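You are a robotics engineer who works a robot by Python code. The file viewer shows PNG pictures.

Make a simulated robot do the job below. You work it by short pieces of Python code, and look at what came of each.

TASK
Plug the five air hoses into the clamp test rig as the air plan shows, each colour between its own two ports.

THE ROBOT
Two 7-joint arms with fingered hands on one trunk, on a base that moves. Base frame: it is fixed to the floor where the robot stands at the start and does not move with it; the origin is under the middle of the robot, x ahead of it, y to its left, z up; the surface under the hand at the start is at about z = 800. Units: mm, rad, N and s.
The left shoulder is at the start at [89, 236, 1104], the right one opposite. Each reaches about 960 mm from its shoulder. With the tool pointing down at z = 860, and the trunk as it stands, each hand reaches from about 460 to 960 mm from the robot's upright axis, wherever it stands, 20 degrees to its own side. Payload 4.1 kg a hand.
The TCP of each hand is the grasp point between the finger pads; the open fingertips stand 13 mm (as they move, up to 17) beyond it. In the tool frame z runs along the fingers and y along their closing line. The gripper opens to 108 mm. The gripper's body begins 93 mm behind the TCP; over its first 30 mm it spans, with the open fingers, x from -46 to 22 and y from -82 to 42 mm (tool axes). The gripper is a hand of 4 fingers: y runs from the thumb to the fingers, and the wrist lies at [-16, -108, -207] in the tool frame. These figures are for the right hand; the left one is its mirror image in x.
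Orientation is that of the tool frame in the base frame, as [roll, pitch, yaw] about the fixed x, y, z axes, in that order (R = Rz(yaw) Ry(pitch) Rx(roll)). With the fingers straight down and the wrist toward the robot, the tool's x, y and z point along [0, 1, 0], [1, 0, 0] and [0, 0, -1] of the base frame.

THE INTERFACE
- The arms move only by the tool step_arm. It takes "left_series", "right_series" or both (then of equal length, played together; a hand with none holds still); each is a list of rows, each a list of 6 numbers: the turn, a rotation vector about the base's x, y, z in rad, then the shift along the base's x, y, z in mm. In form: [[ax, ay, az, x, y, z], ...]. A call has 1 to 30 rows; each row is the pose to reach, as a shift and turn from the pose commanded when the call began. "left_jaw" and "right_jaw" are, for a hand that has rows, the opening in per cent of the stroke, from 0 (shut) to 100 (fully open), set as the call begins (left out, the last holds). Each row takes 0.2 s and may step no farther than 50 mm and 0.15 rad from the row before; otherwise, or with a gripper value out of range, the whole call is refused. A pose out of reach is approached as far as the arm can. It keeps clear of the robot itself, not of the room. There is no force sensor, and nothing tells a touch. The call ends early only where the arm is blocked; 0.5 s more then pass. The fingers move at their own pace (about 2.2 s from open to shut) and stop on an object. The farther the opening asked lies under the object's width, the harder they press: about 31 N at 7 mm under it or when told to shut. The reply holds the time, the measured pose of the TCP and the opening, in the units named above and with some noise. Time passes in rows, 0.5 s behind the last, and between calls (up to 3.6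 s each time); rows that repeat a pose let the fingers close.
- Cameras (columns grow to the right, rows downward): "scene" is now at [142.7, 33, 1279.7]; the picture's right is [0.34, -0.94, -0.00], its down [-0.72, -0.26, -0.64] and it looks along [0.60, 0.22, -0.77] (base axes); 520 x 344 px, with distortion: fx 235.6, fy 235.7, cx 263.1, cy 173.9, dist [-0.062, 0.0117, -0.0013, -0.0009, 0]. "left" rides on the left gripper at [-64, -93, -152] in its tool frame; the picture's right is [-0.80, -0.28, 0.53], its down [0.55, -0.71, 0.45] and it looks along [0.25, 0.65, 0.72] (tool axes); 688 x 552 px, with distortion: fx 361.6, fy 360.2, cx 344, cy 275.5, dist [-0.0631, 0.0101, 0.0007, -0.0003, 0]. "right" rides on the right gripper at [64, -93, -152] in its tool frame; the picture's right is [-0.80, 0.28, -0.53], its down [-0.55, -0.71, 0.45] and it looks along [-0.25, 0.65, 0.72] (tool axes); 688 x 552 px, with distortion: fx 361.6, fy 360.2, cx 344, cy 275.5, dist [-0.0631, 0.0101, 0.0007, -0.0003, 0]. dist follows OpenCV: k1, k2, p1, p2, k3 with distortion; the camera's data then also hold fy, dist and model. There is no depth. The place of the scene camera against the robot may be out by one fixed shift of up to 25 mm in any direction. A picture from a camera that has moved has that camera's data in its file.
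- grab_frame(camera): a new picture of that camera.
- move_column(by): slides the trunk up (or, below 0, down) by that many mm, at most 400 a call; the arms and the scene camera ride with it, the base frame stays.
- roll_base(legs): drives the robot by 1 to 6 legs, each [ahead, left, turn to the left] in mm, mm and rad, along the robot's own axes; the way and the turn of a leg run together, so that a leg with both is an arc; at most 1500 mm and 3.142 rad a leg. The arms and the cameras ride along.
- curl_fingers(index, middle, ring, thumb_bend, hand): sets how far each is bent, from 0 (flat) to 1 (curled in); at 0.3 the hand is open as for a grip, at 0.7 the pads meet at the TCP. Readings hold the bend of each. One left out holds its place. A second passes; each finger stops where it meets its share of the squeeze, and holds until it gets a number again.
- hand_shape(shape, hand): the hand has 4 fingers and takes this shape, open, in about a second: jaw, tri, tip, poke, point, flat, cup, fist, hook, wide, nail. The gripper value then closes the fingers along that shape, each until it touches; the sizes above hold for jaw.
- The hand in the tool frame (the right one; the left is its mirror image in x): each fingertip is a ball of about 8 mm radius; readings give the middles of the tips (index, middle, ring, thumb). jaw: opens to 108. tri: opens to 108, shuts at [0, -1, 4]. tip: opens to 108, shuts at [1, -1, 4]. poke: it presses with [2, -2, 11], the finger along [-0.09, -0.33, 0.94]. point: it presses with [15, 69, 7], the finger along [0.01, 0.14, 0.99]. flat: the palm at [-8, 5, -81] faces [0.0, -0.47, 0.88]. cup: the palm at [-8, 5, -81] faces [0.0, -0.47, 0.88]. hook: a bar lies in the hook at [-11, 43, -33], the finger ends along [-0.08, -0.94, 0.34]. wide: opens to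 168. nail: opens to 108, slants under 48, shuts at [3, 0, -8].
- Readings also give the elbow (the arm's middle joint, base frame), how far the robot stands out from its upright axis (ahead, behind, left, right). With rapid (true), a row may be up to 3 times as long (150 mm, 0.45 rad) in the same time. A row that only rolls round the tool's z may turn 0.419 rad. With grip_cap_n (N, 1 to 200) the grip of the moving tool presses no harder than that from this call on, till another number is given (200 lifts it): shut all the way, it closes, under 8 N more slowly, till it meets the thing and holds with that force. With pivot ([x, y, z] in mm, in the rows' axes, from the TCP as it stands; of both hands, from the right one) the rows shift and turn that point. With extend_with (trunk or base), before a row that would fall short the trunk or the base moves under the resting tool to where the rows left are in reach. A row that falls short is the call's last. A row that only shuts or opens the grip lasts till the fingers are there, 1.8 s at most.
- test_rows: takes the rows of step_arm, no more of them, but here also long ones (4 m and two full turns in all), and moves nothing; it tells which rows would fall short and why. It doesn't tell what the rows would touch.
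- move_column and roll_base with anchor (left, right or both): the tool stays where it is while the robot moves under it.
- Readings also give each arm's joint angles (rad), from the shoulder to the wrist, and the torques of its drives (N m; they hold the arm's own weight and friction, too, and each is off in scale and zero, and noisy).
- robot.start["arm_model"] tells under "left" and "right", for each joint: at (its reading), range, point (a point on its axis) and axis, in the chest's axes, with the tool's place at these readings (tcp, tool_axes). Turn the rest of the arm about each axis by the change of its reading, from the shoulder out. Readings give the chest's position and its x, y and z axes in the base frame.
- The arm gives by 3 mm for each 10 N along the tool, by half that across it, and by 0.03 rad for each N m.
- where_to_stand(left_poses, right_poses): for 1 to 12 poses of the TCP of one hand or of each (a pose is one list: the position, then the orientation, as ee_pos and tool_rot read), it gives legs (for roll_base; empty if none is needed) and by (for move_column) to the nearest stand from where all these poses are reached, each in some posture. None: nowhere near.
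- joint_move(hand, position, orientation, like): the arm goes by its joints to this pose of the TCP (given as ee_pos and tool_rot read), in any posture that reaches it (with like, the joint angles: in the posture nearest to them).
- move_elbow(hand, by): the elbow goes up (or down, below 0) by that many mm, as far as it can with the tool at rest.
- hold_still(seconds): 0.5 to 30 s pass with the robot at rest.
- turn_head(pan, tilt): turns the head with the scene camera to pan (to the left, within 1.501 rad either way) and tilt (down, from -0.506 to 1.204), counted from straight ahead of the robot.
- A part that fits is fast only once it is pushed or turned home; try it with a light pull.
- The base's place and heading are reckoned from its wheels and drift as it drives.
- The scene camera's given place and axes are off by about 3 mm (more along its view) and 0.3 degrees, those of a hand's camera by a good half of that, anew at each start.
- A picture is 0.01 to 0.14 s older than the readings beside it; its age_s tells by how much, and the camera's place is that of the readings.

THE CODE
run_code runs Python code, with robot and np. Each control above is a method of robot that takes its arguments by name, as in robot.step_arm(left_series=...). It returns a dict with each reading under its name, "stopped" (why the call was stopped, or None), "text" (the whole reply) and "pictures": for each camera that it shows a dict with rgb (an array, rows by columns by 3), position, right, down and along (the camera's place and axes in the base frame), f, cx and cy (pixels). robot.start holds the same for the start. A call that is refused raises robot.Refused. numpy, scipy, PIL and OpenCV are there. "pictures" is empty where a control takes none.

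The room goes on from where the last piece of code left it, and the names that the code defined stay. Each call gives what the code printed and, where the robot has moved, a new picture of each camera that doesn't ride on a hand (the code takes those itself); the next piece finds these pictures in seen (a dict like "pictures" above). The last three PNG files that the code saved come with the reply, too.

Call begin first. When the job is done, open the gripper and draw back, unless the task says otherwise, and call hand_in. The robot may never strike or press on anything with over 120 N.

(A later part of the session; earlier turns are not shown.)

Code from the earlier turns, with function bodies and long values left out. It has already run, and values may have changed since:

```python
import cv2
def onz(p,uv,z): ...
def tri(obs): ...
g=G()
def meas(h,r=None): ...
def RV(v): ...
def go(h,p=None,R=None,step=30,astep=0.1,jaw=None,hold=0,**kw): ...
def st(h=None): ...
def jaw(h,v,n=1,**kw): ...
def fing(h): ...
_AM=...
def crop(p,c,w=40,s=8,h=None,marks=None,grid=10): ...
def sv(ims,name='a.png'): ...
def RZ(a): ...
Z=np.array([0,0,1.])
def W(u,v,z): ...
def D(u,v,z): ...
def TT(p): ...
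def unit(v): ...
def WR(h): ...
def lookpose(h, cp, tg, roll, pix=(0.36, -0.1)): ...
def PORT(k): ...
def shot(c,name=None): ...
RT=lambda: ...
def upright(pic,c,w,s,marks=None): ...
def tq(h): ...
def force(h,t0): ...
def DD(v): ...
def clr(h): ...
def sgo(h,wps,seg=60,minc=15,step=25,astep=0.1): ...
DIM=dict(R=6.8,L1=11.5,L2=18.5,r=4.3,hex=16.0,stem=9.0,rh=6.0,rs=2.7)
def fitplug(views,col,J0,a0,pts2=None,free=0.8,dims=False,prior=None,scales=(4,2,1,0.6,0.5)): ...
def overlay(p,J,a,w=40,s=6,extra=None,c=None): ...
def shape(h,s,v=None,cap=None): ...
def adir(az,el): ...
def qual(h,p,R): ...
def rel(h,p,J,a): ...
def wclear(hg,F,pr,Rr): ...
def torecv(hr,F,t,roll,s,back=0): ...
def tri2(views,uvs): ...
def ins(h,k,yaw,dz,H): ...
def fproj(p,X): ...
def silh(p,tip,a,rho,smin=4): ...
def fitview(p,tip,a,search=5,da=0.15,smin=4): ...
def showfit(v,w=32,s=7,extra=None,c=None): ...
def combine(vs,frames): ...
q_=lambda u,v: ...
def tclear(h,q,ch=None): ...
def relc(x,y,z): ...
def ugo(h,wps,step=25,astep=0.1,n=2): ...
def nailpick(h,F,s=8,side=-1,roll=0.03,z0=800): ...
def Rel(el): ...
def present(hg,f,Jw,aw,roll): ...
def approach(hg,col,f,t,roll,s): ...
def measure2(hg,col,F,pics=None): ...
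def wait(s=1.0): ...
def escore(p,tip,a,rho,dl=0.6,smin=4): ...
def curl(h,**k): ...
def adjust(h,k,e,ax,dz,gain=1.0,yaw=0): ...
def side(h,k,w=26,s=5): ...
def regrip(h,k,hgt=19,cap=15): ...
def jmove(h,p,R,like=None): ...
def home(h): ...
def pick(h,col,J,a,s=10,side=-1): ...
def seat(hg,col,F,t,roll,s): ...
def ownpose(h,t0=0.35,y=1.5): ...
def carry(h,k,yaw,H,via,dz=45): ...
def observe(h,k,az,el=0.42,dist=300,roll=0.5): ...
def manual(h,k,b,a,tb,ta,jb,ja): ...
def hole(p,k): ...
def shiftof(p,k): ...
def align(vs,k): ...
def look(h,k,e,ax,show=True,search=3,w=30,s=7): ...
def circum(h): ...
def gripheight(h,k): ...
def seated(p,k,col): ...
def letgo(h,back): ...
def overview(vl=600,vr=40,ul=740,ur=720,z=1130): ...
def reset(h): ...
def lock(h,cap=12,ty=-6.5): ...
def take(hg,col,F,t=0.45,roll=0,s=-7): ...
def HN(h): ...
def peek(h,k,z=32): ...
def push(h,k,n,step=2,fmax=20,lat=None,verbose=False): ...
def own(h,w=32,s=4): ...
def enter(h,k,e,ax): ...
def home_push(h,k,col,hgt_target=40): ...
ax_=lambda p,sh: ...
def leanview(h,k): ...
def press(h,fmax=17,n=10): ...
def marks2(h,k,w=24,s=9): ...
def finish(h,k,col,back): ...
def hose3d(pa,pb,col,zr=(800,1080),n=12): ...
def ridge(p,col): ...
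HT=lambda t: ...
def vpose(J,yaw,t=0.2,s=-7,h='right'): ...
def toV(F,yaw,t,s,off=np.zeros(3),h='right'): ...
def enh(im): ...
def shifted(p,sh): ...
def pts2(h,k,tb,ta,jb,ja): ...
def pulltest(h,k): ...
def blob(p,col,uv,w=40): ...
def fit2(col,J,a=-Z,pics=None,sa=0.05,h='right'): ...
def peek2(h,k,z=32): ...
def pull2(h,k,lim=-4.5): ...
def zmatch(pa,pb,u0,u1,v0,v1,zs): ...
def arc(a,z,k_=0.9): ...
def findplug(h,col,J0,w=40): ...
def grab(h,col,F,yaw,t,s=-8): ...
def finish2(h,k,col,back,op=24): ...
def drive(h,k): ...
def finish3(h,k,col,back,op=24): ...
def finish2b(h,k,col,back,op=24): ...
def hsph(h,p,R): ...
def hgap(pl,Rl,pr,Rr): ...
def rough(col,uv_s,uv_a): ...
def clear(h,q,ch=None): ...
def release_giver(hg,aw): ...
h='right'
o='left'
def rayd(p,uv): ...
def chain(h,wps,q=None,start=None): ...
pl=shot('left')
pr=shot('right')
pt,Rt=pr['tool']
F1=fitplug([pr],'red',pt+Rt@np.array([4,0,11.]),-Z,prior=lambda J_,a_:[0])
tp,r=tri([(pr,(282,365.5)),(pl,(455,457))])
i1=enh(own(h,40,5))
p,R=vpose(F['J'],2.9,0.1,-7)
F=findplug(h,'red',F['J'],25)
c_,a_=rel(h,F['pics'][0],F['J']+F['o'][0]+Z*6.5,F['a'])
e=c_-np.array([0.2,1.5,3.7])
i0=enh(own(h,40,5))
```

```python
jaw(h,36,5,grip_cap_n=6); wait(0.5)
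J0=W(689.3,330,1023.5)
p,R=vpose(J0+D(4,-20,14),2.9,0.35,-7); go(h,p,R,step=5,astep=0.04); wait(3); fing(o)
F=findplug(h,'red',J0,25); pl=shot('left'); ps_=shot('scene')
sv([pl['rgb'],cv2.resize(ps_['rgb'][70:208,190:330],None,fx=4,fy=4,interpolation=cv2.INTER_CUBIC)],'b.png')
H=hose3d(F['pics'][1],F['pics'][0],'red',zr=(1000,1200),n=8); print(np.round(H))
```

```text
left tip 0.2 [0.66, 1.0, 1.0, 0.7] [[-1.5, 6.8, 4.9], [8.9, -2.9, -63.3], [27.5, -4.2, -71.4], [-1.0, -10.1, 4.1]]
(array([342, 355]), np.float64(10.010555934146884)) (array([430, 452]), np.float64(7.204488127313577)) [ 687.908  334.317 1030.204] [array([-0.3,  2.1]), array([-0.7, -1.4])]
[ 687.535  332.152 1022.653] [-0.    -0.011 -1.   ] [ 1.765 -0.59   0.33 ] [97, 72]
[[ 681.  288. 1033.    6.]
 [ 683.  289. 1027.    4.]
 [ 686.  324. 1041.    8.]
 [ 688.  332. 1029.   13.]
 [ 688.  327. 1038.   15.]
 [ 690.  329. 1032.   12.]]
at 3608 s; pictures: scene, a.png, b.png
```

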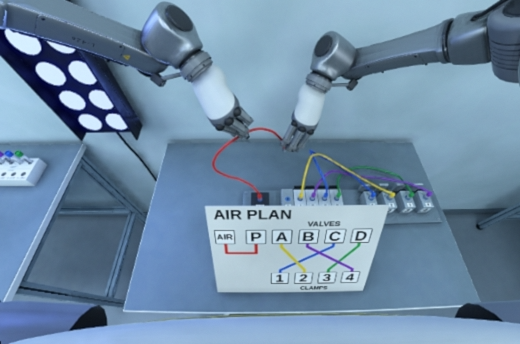

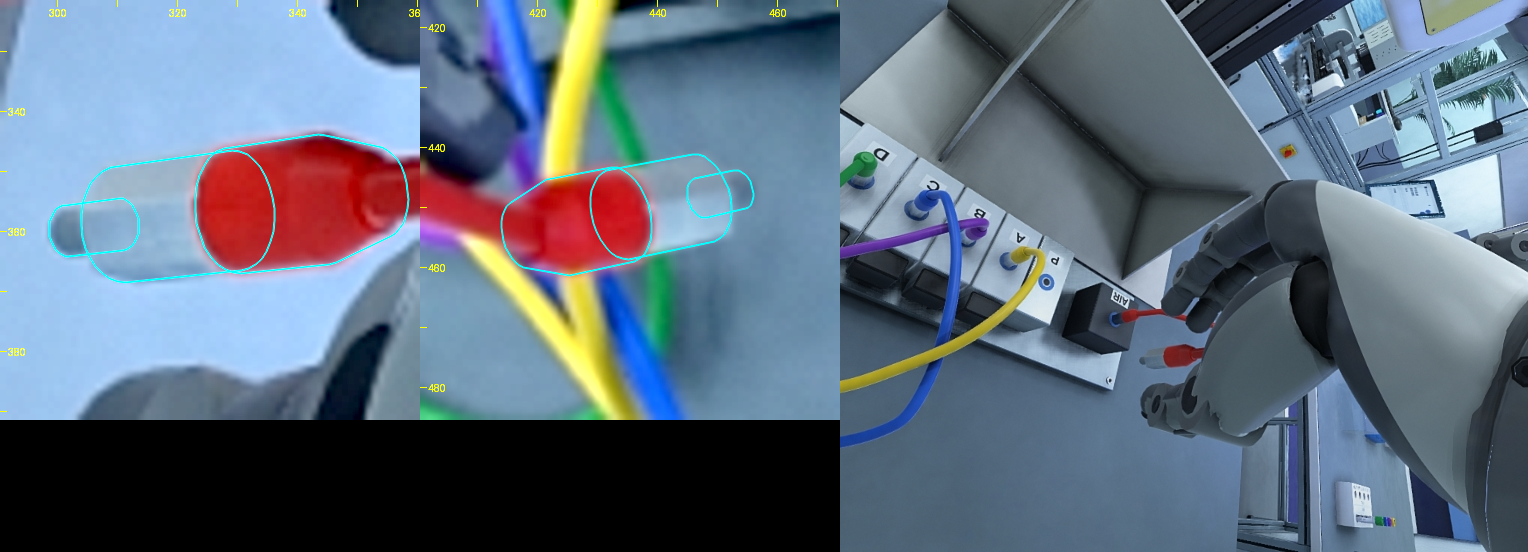

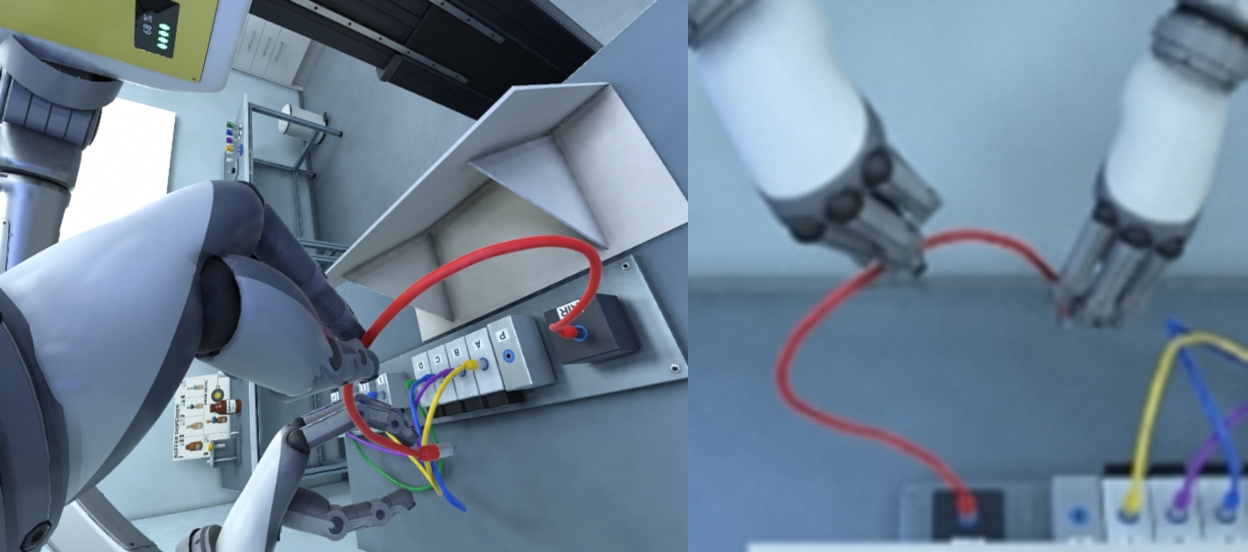

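```python
for yaw in (3.1,3.25,3.4,3.55):
    p,R=vpose(F['J'],yaw,0.3,-7); print(yaw,hgap(*g.cmd[o],p,R),qual(h,p,R))
for yl in (-3.0,-3.15):
    print(yl,qual(o,g.cmd[o][0]+D(15,0,0),RZ(yl)@RT()@RV([0,0.55,0])))
print(_AM['right']['rng'],_AM['left']['rng'])
```

```text
3.1 76.5 m 0.56 clr [150.  61.] q [ 1.53  0.56 -2.    1.14 -0.52  1.33  0.38]
3.25 81.3 m 0.55 clr [150.  55.] q [ 1.54  0.51 -2.01  1.08 -0.56  1.42  0.27]
3.4 82.4 m 0.51 clr [151.  51.] q [ 1.55  0.46 -2.03  1.02 -0.6   1.5   0.16]
3.55 82.5 m 0.44 clr [153.  50.] q [ 1.56  0.42 -2.04  0.98 -0.65  1.57  0.05]
-3.0 m 0.48 clr [163. 121.] q [ 1.73  0.89 -2.09  1.63 -0.28  1.1   0.28]
-3.15 m 0.48 clr [164. 106.] q [ 1.73  0.83 -2.08  1.55 -0.31  1.23  0.19]
[[-1.152  2.967]
 [-0.401  2.566]
 [-2.566  2.566]
 [ 0.035  2.513]
 [-2.862  2.862]
 [-2.007  2.007]
 [-3.002  3.002]] [[-1.152  2.967]
 [-0.401  2.566]
 [-2.566  2.566]
 [ 0.035  2.513]
 [-2.862  2.862]
 [-2.007  2.007]
 [-3.002  3.002]]
at 3608 s; pictures: none, as the robot has not moved
```

```python
p,R=vpose(F['J']+D(12,-22,18),3.4,0.3,-7); print(sgo(h,[(p,R)],step=8,astep=0.06),clr(h)); wait(2)
F=findplug(h,'red',F['J'],25)
ok=grab(h,'red',F,3.4,0.3,-7); print(ok,circum(h))
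```

```text
True [163.  44.]
(array([338, 368]), np.float64(10.839395491630349)) (array([430, 452]), np.float64(7.269755129742812)) [ 688.281  333.286 1029.498] [array([-0.8,  1.8]), array([-1. , -1.1])]
[ 687.963  331.389 1023.721] [ 0.004 -0.005 -1.   ] [ 1.296  0.408 -0.862] [78, 69]
error [-0.478  0.082  0.584] [106]
right jaw 0.1 [0.67, 0.71, 0.71, 0.69] [[8.4, 9.4, 4.5], [-9.5, 2.2, 3.0], [-26.4, 1.1, 0.5], [0.6, -10.8, 2.2]]
True (array([1.617, 0.413]), np.float64(11.259352009627213))
at 3622 s; pictures: scene, a.png
```

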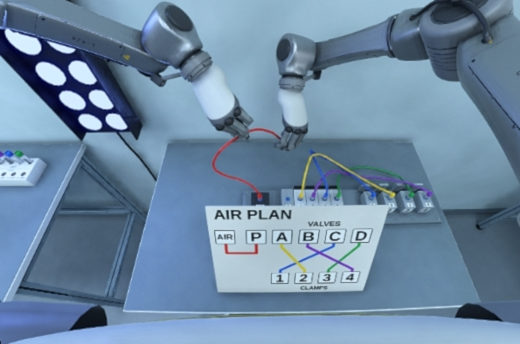

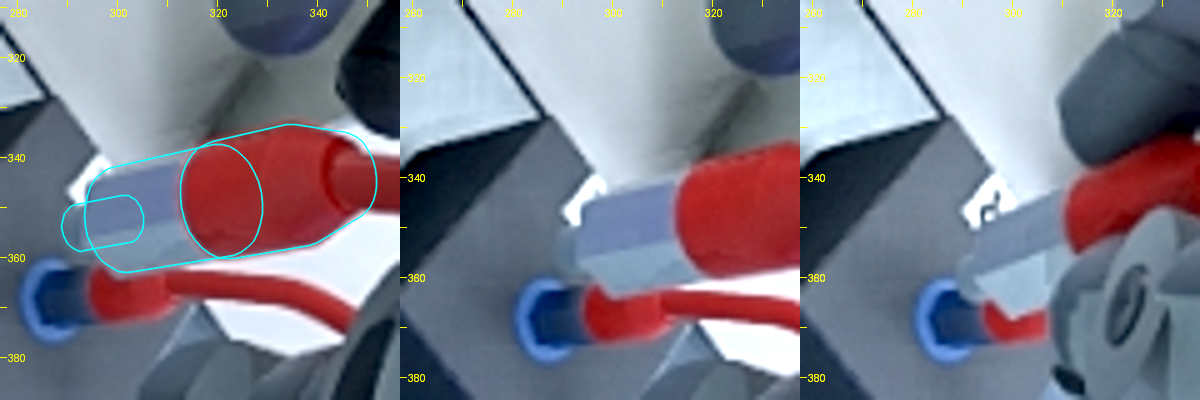

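```python
jaw(h,0,3,grip_cap_n=11); wait(1.0); fing(h); print(circum(h))
pl=shot('left'); pr=shot('right'); pt,Rt=pr['tool']; c_=meas(h)[0]
cc=np.r_[circum(h)[0],3.7]
F1=fitplug([pr],'red',pt+Rt@np.array([3,0,11.]),-Z,prior=lambda J_,a_:list((Rt.T@(J_-pt)-(Rt.T@a_)*((Rt.T@(J_-pt))[2]-3.7)/(Rt.T@a_)[2]-cc)[:2]/0.5))
print(rel(h,pr,F1['J']+F1['a']*-7,F1['a']),DD(F1['a']),F1['n'])
sv([enh(overlay(pr,F1['J'],F1['a'],36,7)),enh(overlay(pl,F1['J'],F1['a'],36,7))])
```

```text
right jaw 0.4 [0.67, 0.71, 0.72, 0.68] [[8.4, 9.4, 4.5], [-8.9, 2.9, 3.9], [-26.2, -0.5, 1.3], [0.8, -9.9, 3.0]]
(array([1.73, 0.88]), np.float64(10.820196670140566))
(array([1.677, 1.04 , 2.575]), array([ 0.144, -0.063,  0.988])) [ 0.022  0.159 -0.987] [64]
at 3624 s; pictures: scene, a.png
```

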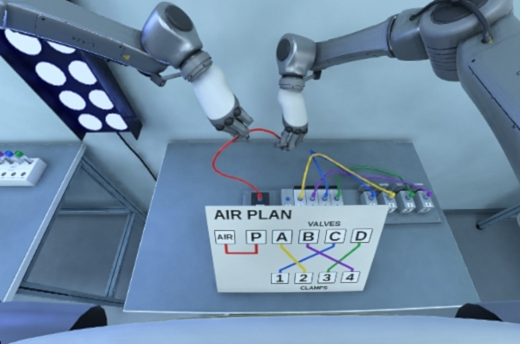

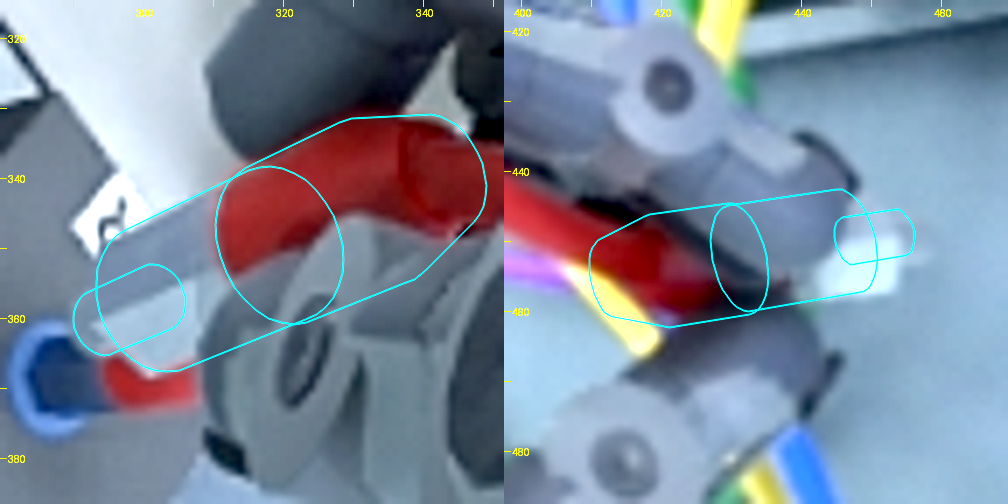

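```python
jaw(o,40,6); wait(1); fing(h)
p,R=g.cmd[o]
print(sgo(o,[(p+D(0,25,50),R),(p+D(10,110,100),R)],step=10),clr(o)); wait(1); fing(h)
pl=shot('left'); pr=shot('right'); sv([pl['rgb'],pr['rgb']]); sv([enh(own(h,40,5))],'b.png')
```

```text
right jaw 0.0 [0.67, 0.71, 0.72, 0.69] [[8.4, 9.4, 4.5], [-9.3, 3.8, 4.6], [-26.2, -0.5, 1.3], [0.4, -11.1, 4.1]]
True [243. 147.]
right jaw 0.0 [0.66, 0.72, 0.72, 0.7] [[10.0, 11.0, 5.6], [-10.3, 0.8, 3.0], [-26.2, -0.5, 1.3], [1.6, -10.6, 4.4]]
at 3634 s; pictures: scene, a.png, b.png
```

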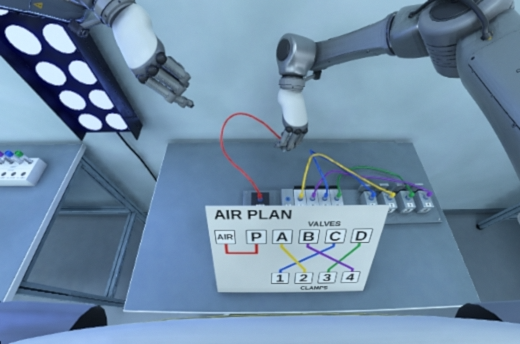

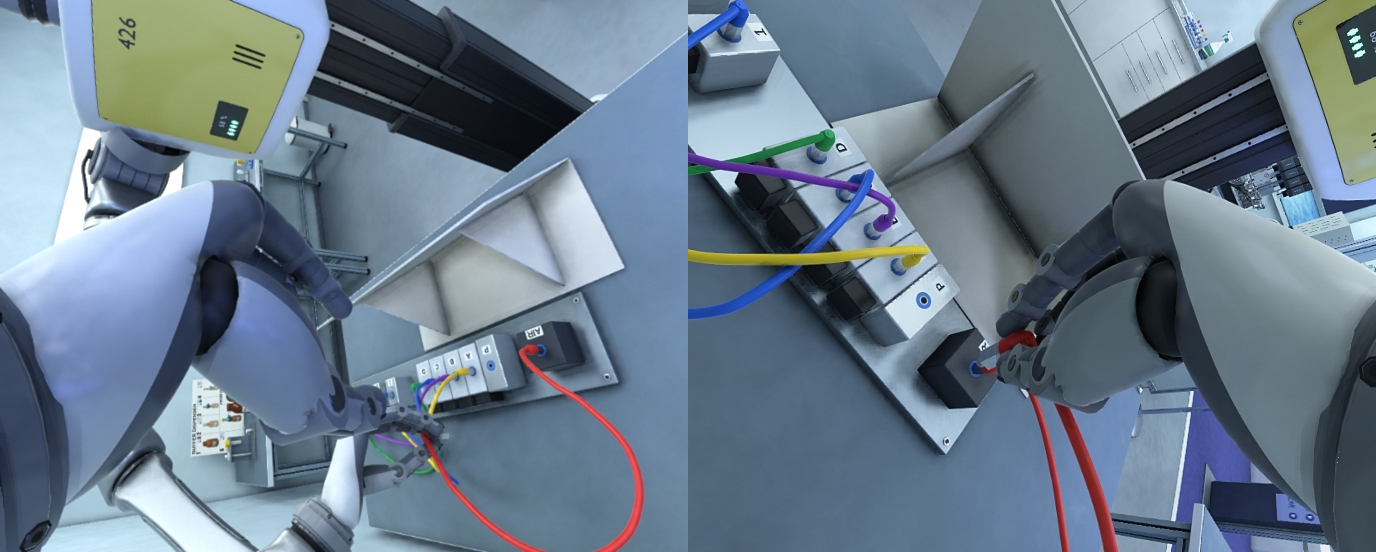

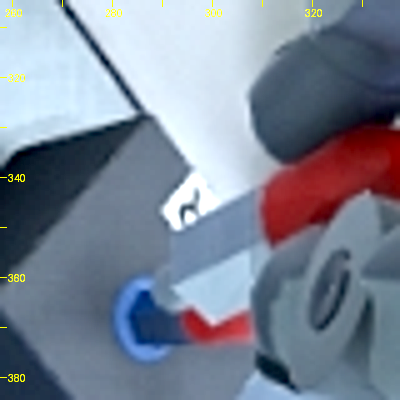

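```python
k='P'
pI,RI=vpose(PORT('P')+Z*62,3.0,0.13,-7)
wp=[(pI+D(35,20,55),RI),(pI,RI)]; chain(h,wp)
print(sgo(h,wp,step=8,astep=0.04),clr(h)); wait(1); fing(h)
pl=shot('left'); pr=shot('right'); sv([pl['rgb'],pr['rgb']]); sv([enh(own(h,40,5))],'b.png')
H=hose3d(pl,pr,'red',zr=(830,1200),n=14); print(np.round(H))
```

```text
[644. 329. 989.] m 0.47 [106.  68.] [ 1.54  0.53 -2.1   1.27 -0.56  1.17  0.6 ]
[609. 309. 934.] m 0.43 [ 85. 119.] [ 1.45  0.54 -2.13  1.34 -0.61  1.06  0.59]
True [ 80. 148.]
right jaw 0.0 [0.66, 0.72, 0.72, 0.7] [[10.0, 11.0, 5.6], [-10.3, 0.8, 3.0], [-26.2, -0.5, 1.3], [1.6, -10.6, 4.4]]
[[603. 304. 930.   6.]
 [676. 409. 869.   5.]
 [686. 413. 867.   6.]
 [688. 342. 943.   4.]]
at 3641 s; pictures: scene, a.png, b.png
```

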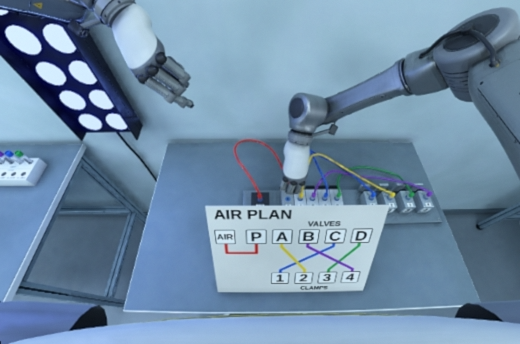

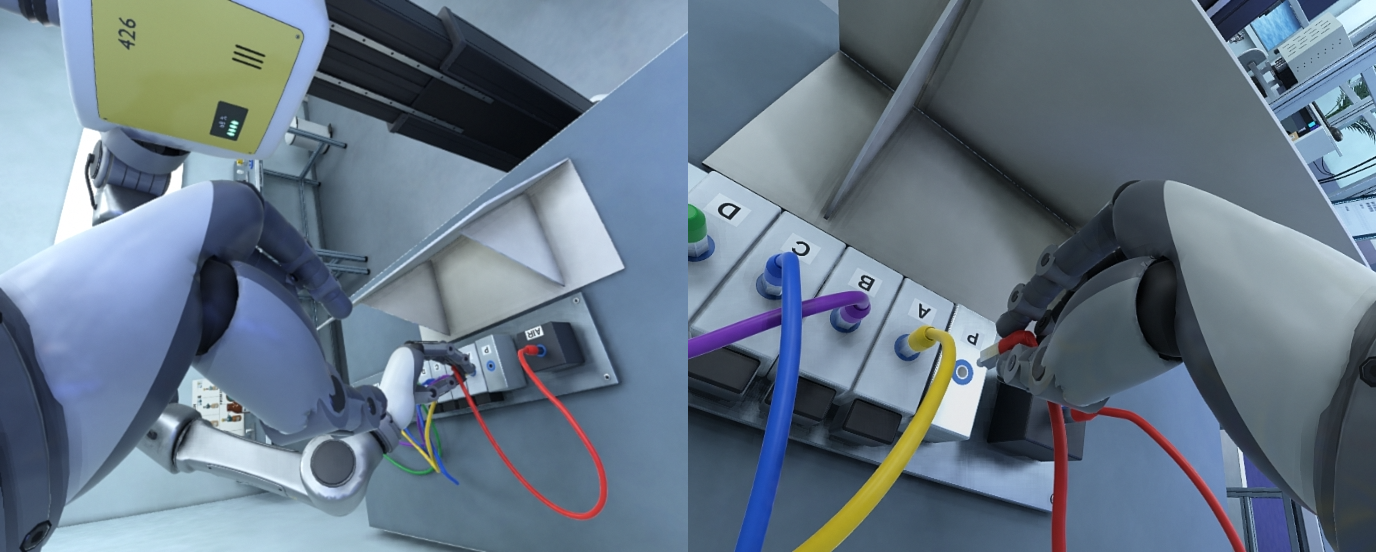

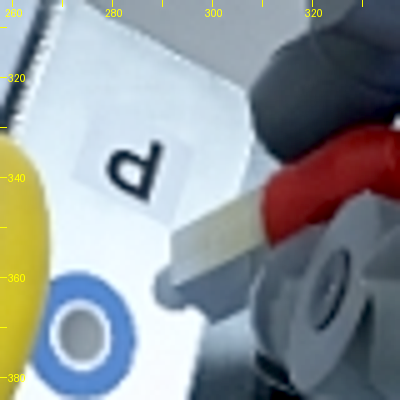

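```python
shape(o,'nail',24)
c=PORT(k)+Z*12
for az,el,d,roll,pix in [(1.9,0.3,330,0.5,(0.3,-0.15)),(2.0,0.3,320,0.5,(0.3,-0.15)),(2.05,0.3,300,0.5,(0.15,-0.15)),(1.95,0.33,310,0.8,(0.2,-0.15)),(2.0,0.3,300,0.8,(0.3,-0.15))]:
    p,R=lookpose(o,c+adir(az,el)*d,c,roll,pix=pix); X,r_=hsph(o,p,R)
    print(az,el,d,roll,np.round(TT(p)),qual(o,p,R),'low',round((X[:,2]-r_).min()),hgap(p,R,*g.cmd[h]), 'AIR gap',round((np.linalg.norm(X-(PORT('AIR')+Z*25),axis=1)-r_).min()))
print(TT(onz(pl,(603,480),900)),TT(onz(pl,(575,400),870)),TT(onz(pl,(570,515),920)))
```

```text
1.9 0.3 330 0.5 [634. 477. 928.] m 0.45 clr [ 73. 256.] q [ 0.41  0.96 -1.22  1.93  0.44  0.08 -0.15] low 910 104.2 AIR gap 73
2.0 0.3 320 0.5 [621. 470. 925.] m 0.45 clr [ 45. 269.] q [ 0.23  0.87 -1.05  1.98  0.33 -0.06 -0.14] low 907 93.5 AIR gap 63
2.05 0.3 300 0.5 [613. 448. 905.] m 0.44 clr [ 23. 280.] q [ 0.31  0.84 -1.18  1.94  0.01 -0.17  0.08] low 887 70.9 AIR gap 33
1.95 0.33 310 0.8 [626. 448. 937.] m 0.44 clr [ 32. 281.] q [ 0.4   0.9  -1.23  1.97 -0.05 -0.11 -0.08] low 919 67.4 AIR gap 54
2.0 0.3 300 0.8 [627. 444. 941.] m 0.42 clr [ 32. 278.] q [ 0.23  0.82 -1.06  1.97  0.08 -0.08 -0.22] low 923 64.2 AIR gap 55
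[762.955 450.933 900.   ] [676.562 434.074 870.   ] [794.847 412.006 920.   ]
at 3644 s; pictures: scene
```

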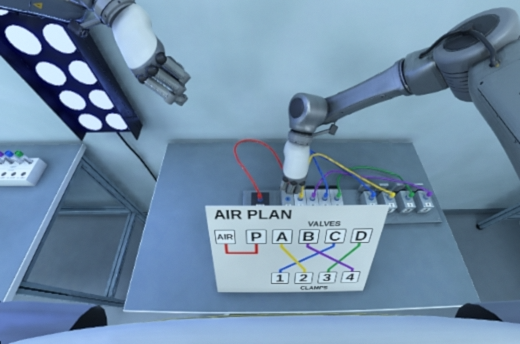

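```python
p,R=lookpose(o,c+adir(1.88,0.3)*320,c,0.5,pix=(0.3,-0.15))
wp=[(p+D(10,110,150),R),(p+D(0,50,30),R),(p,R)]; chain(o,wp)
print(sgo(o,wp[:1]),clr(o)); print(sgo(o,wp[1:],step=15),clr(o)); wait(0.8); st(o); peek2(h,k,40)
```

```text
[ 650.  577. 1075.] m 0.35 [143. 123.] [ 0.84  1.43 -1.53  2.17  0.76  0.29 -0.15]
[640. 517. 955.] m 0.36 [ 91. 204.] [ 0.56  1.12 -1.36  2.01  0.81  0.17 -0.41]
[640. 467. 925.] m 0.53 [ 72. 242.] [ 0.48  0.96 -1.26  1.96  0.8   0.05 -0.47]
True [140. 203.]
True [ 68. 254.]
left [686.9 389.7 925.7] [ 2.555 -0.417  0.134] w 27.3 q [ 0.459  0.956 -1.244  1.965  0.754  0.042 -0.443] elb [460.1, 855.6, 1173.1] err [-2.261 -1.947  1.1  ] [-0.004  0.001 -0.   ]
at 3656 s; pictures: scene, a.png, b.png
```

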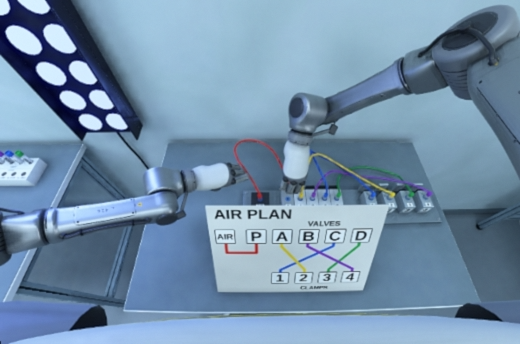

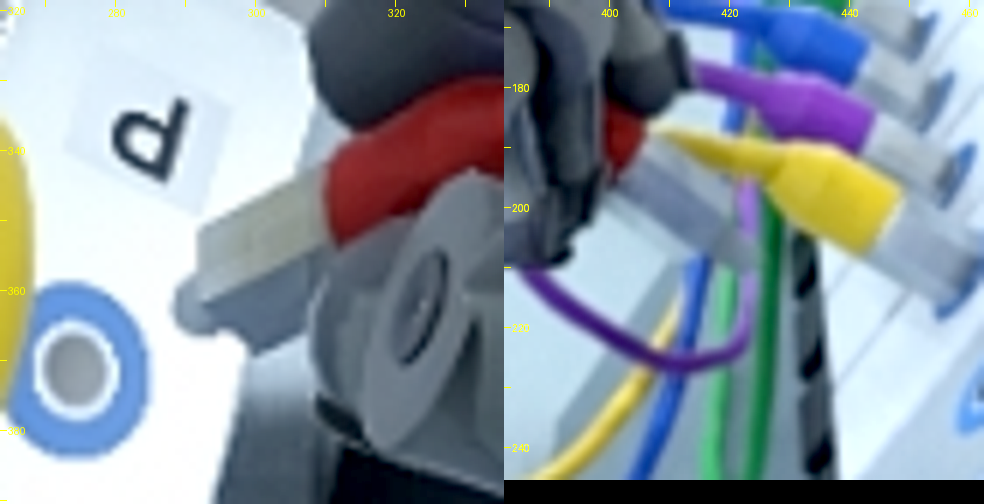

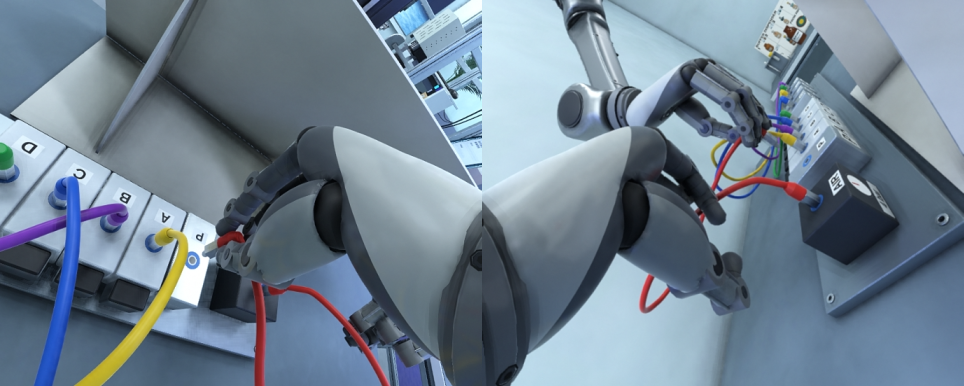

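```python
tp,ax,b_,a_=pts2(h,k,(290.5,362.7),(423.6,208.3),(316.5,350.4),(402.3,191.8))
N=[unit(np.cross(rayd(b_,(290.5,362.7)),rayd(b_,(316.5,350.4)))),unit(np.cross(rayd(a_,(423.6,208.3)),rayd(a_,(402.3,191.8))))]
ax2=unit(np.cross(*N)); ax2*=np.sign(-ax2[2]); print(DD(ax2),np.dot(*N))
sv([enh(overlay(b_,tp-ax*25,ax,26,9)),enh(overlay(a_,tp-ax*25,ax,22,11))]); sv([enh(crop(g.pa,(412,200),20,12))],'b.png')
```

```text
tip [ 5.529 -9.394 37.247] [array([ 0. , -0.6]), array([-0.1,  0.3])] axis [ 0.116 -0.033 -0.993] [array([ 0.1, -1.6]), array([-0.3,  1. ])] len 23.694589330321357
in tool [ 7.705 -2.949 32.91 ] [ 0.14  -0.119  0.983]
[ 0.157 -0.103 -0.982] -0.8850528650790298
at 3656 s; pictures: a.png, b.png
```

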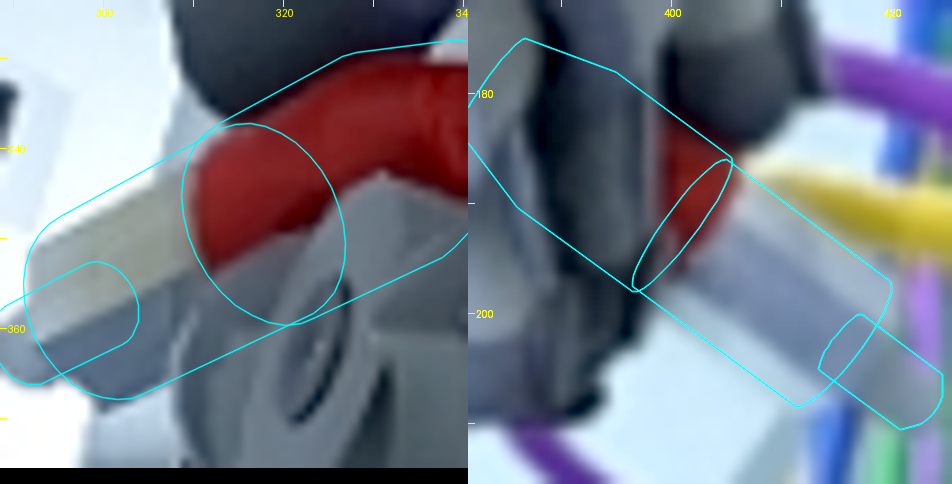

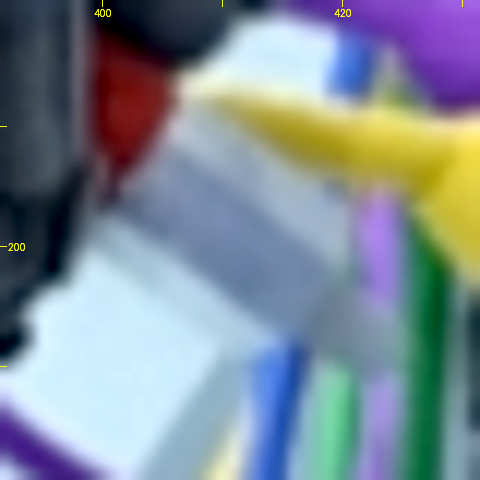

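```python
e,axn=adjust(h,k,tp-PORT(k)+ax*0.5,unit(D(0.12,-0.04,-0.99)),8,0.9); st(h); fing(h)
sv([enh(x) for x in marks2(h,k)])
```

```text
right [638.9 245.7 905.1] [ 3.029  0.147 -1.851] w 0.0 q [ 1.367  0.482 -2.121  1.185 -0.538  1.169  0.504] elb [586.7, 6.2, 1318.0] err [ 0.378 -1.172 -0.798] [-0.003 -0.    -0.005]
right jaw 0.0 [0.66, 0.72, 0.72, 0.7] [[10.0, 11.0, 5.6], [-10.3, 0.8, 3.0], [-26.2, -0.5, 1.3], [1.6, -10.6, 4.4]]
at 3659 s; pictures: scene, a.png
```

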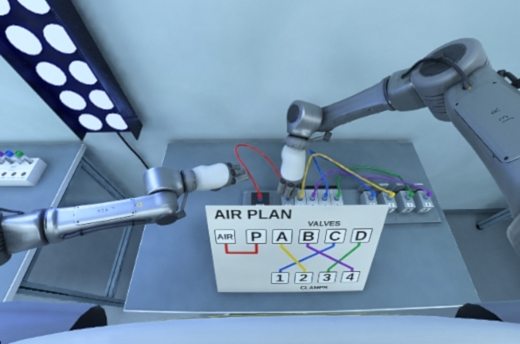

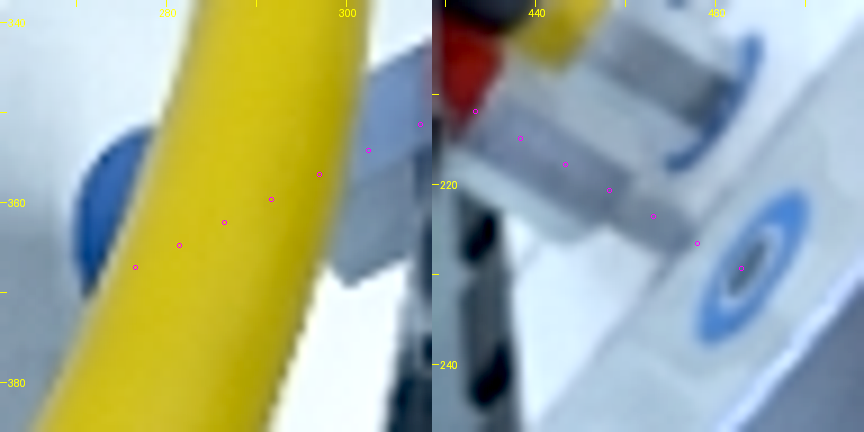

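```python
e,axn=adjust(h,k,Z*7,-Z,8,0,yaw=0.25); st(h); fing(h)
ims=marks2(h,k); sv([enh(x) for x in ims]); print(shiftof(g.pb,k),shiftof(g.pa,k)); sv([g.pb['rgb']],'b.png')
```

```text
right [636.8 245.4 906.8] [ 3.026  0.147 -1.608] w 0.0 q [ 1.395  0.403 -2.147  1.115 -0.611  1.293  0.37 ] elb [594.4, 37.1, 1319.7] err [-0.177 -1.706 -0.098] [-0.003  0.002 -0.011]
right jaw 0.0 [0.66, 0.72, 0.72, 0.7] [[10.0, 11.0, 5.6], [-10.3, 0.8, 3.0], [-26.2, -0.5, 1.3], [1.6, -10.6, 4.4]]
(array([ 1.8  , -2.037, -2.095]), array([281.585, 366.559]), ['P']) (array([ 0.621, -0.165,  0.802]), array([464.128, 229.31 ]), ['P'])
at 3661 s; pictures: scene, a.png, b.png
```

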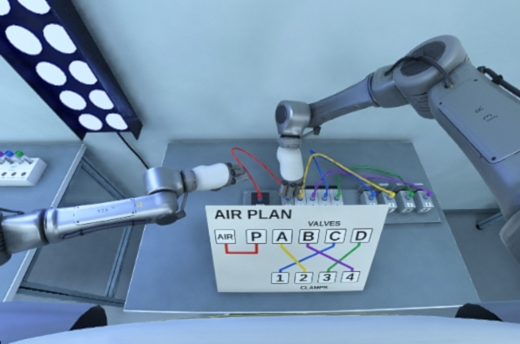

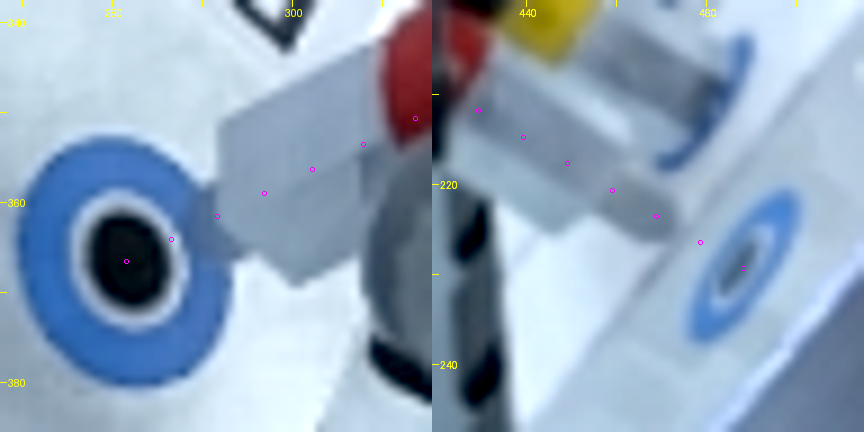

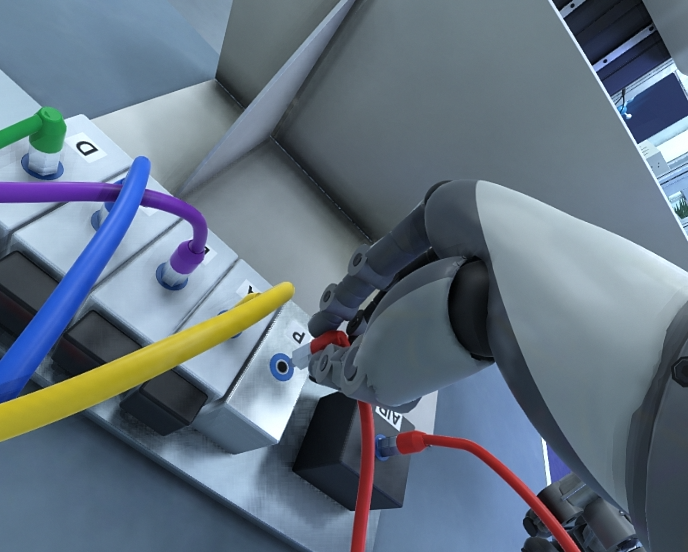

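```python
go(h,g.cmd[h][0]-Z*4); wait(0.5); g.t0=None
ims=push(h,k,8,2,fmax=7); sv([enh(x) for x in ims[-4:]]); sv([enh(x) for x in marks2(h,k)],'b.png'); fing(h)
```

```text
(z,F) [(901.6, -0.0), (898.9, 0.4), (897.5, 2.4), (896.3, 3.8), (894.3, 6.0), (893.3, 8.0)]
right jaw 0.0 [0.65, 0.72, 0.72, 0.7] [[10.0, 11.0, 5.6], [-9.9, -1.8, 2.8], [-26.2, -0.5, 1.3], [1.7, -8.4, 3.0]]
at 3670 s; pictures: scene, a.png, b.png
```

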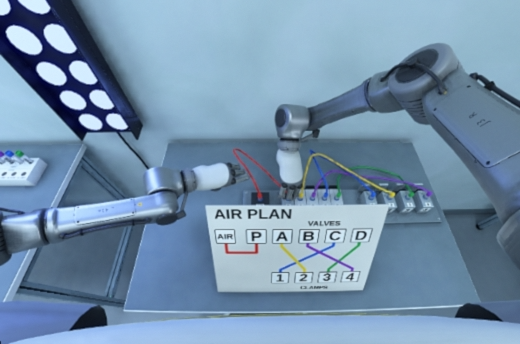

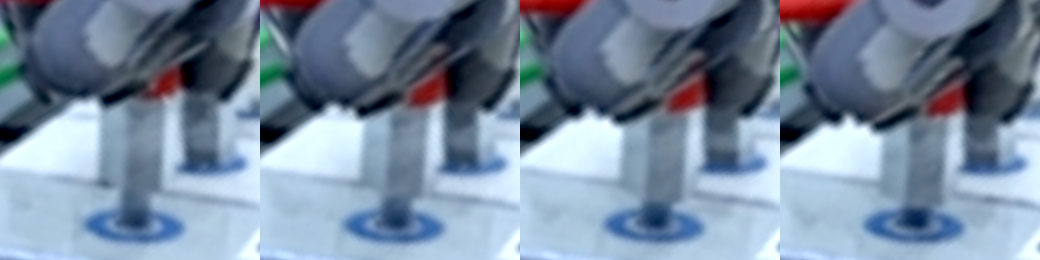

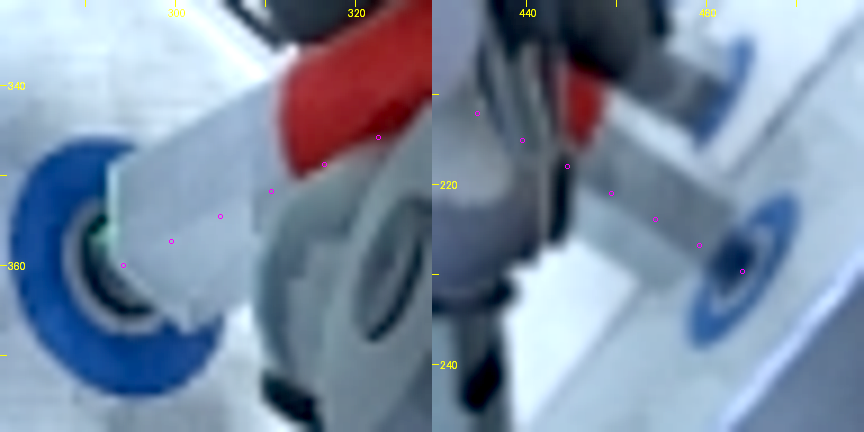

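```python
print(DD(force(h,g.t0)),DD(gripheight(h,k)))
go(h,g.cmd[h][0]+D(0.5,2.0,0),hold=1); wait(0.6); print(DD(force(h,g.t0)))
ims=push(h,k,1,1.5,fmax=9); fing(h); print(DD(gripheight(h,k)))
sv([enh(x) for x in marks2(h,k)],'b.png')
```

```text
[-0.293 -0.866  8.035] [-2.223  3.525 26.417]
[-0.661 -1.559  7.946]
(z,F) [(890.5, 5.3)]
right jaw 0.0 [0.66, 0.72, 0.72, 0.7] [[9.7, 10.7, 4.8], [-9.4, 0.0, 3.6], [-26.2, -0.5, 1.3], [1.7, -8.4, 3.0]]
[-2.729  5.491 23.144]
at 3673 s; pictures: scene, b.png
```

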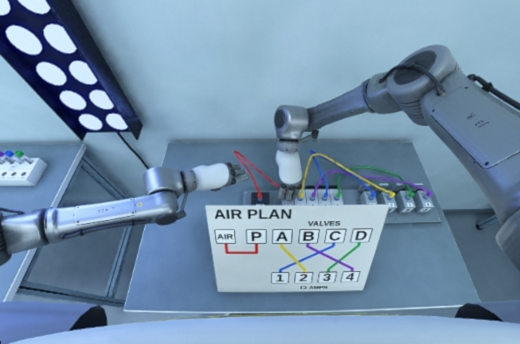

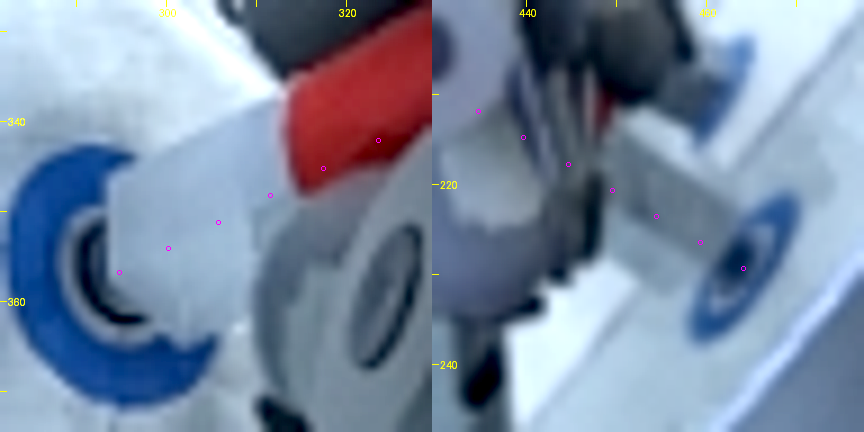

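```python
go(h,g.cmd[h][0]+Z*1.5)
curl(h,index=0.645,middle=0.66,ring=0.66,thumb_bend=0.665); i0=side(h,k,30,4)
hg_=gripheight(h,k); print(DD(hg_))
d=-hg_*[1,1,0]+D(-0.5,0,0)
go(h,g.cmd[h][0]+d,step=3); wait(0.4); i1=side(h,k,30,4)
go(h,g.cmd[h][0]+Z*(43-hg_[2]),step=4,hold=1,grip_cap_n=20); wait(0.7); print(DD(gripheight(h,k))); fing(h)
sv([enh(i0),enh(i1),enh(side(h,k,30,4))]); sv([enh(x) for x in marks2(h,k,30,7)],'b.png')
```

```text
right fingers 17.5 [0.62, 0.66, 0.68, 0.66] [[9.0, 16.0, 5.1], [-9.8, 13.0, 4.0], [-27.8, 11.3, -0.1], [0.4, -14.8, 3.0]]
[-2.54   5.449 23.035]
[-0.051 -0.117 43.563]
right fingers 16.3 [0.64, 0.66, 0.66, 0.65] [[8.4, 15.6, 3.9], [-9.8, 13.0, 4.0], [-27.6, 14.6, -0.4], [0.4, -14.8, 3.0]]
at 3680 s; pictures: scene, a.png, b.png
```

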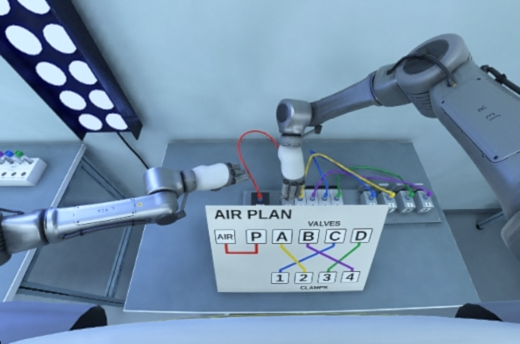

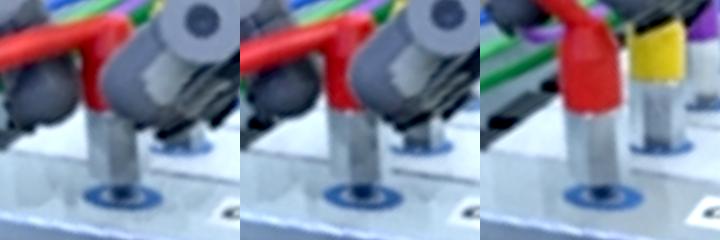

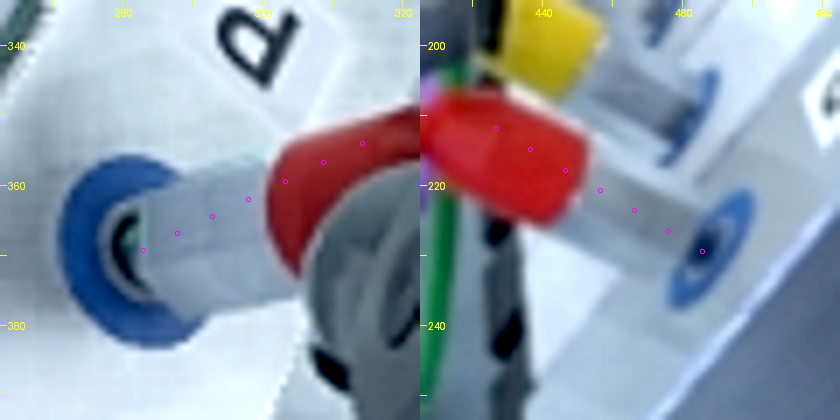

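```python
curl(h,index=0.715,middle=0.712,thumb_bend=0.715); wait(0.5)
g.t0=tq(h); ims=[enh(upright(shot(o),PORT(k)+Z*22,36,3.6))]; L=[]; peak=0
for i in range(11):
    z0=meas(h)[0][2]; go(h,g.cmd[h][0]-Z*1.8,hold=1); wait(0.5); F_=force(h,g.t0); Fz=float(F_[2]); dz=z0-meas(h)[0][2]; L.append((round(float(dz),1),np.round(DD(F_),1).tolist()))
    ims.append(enh(upright(shot(o),PORT(k)+Z*22,36,3.6)))
    if Fz>17 or np.linalg.norm(F_[:2])>7: break
print(L); fing(h); sv([ims[0]]+ims[-4:]); sv([enh(x) for x in marks2(h,k,30,7)],'b.png')
```

```text
right fingers 2.2 [0.71, 0.72, 0.66, 0.7] [[8.1, 5.4, 2.8], [-10.2, 3.5, 0.6], [-27.6, 14.6, -0.4], [1.0, -11.5, 3.4]]
[(-0.1, [-0.8, 0.6, 3.7]), (-0.5, [0.1, 1.2, 7.8]), (1.5, [0.3, 0.9, 8.1]), (1.6, [-1.1, -0.1, 7.1]), (2.9, [-1.0, -0.8, 10.2]), (0.5, [-1.9, -1.3, 14.2]), (1.8, [-1.4, -1.2, 10.7]), (0.5, [-1.0, -1.8, 13.5]), (0.2, [-1.6, -3.7, 18.4])]
right fingers 0.1 [0.71, 0.72, 0.66, 0.7] [[7.8, 4.9, 3.3], [-9.9, 2.1, 2.2], [-27.6, 14.6, -0.4], [1.7, -6.5, 3.2]]
at 3695 s; pictures: scene, a.png, b.png
```

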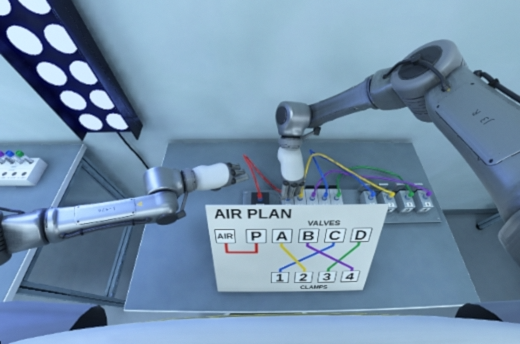

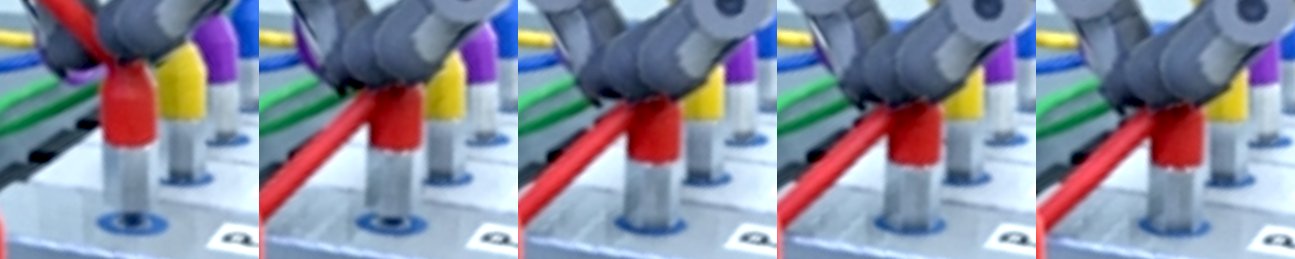

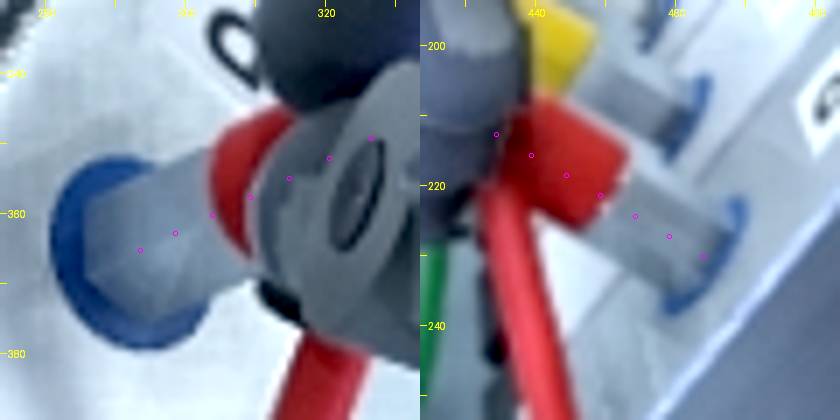

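```python
go(h,g.cmd[h][0]+Z*9,step=3); wait(0.5)
curl(h,index=0.64,middle=0.65,ring=0.66,thumb_bend=0.65)
hg_=gripheight(h,k); print('grip',DD(hg_)); i0=enh(upright(shot(o),PORT(k)+Z*22,36,3.6))
g.t0=tq(h)
go(h,g.cmd[h][0]+Z*(23-hg_[2]),step=3); wait(0.6); print(force(h,g.t0)); i1=enh(upright(shot(o),PORT(k)+Z*22,36,3.6))
jaw(h,0,5,grip_cap_n=14); wait(0.8); fing(h); g.t0=tq(h)
pull2(h,k,-5); i2=enh(upright(shot(o),PORT(k)+Z*22,36,3.6)); sv([i0,i1,i2])
```

```text
right fingers 17.2 [0.65, 0.65, 0.66, 0.66] [[7.3, 15.6, 4.0], [-9.1, 14.9, 3.9], [-27.6, 14.6, -0.4], [-0.5, -14.5, 3.9]]
grip [-0.659 -0.112 35.896]
[-0.094  0.515  0.291]
right jaw 0.0 [0.68, 0.68, 0.71, 0.7] [[10.0, 9.1, 4.7], [-10.0, 9.9, 5.1], [-28.1, 2.8, 0.7], [0.3, -8.6, 3.7]]
pull [-3.1, -6.4]
at 3704 s; pictures: scene, a.png
```

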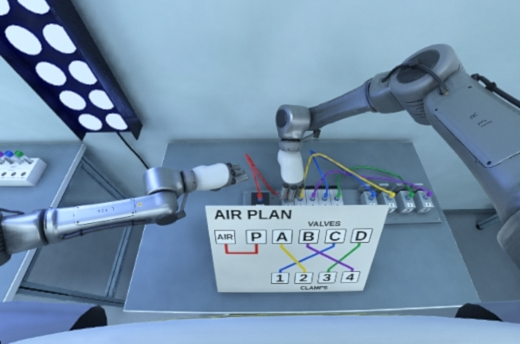

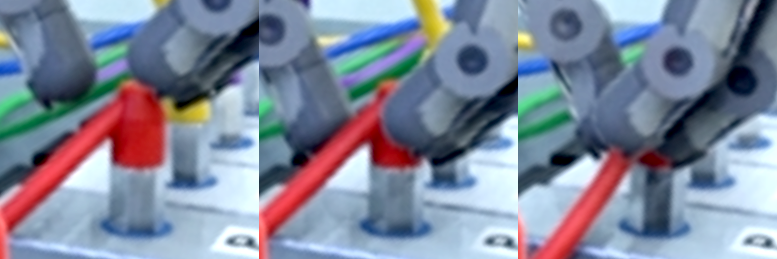

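```python
go(h,g.cmd[h][0]-Z*2.5); jaw(h,22,4); wait(0.5); p0=g.cmd[h][0]
print(sgo(h,[(p0+Z*50,None),(p0+D(0,5,130),None),(p0+D(10,-20,200),None)],step=10)); wait(1.5)
g.done.append('P')
pl=shot('left'); pr=shot('right'); sv([pl['rgb'],pr['rgb']])
sv([enh(upright(pl,PORT('AIR')+Z*14,34,7)),enh(upright(pl,PORT('P')+Z*14,26,9))],'b.png')
```

```text
True
at 3714 s; pictures: scene, a.png, b.png
```

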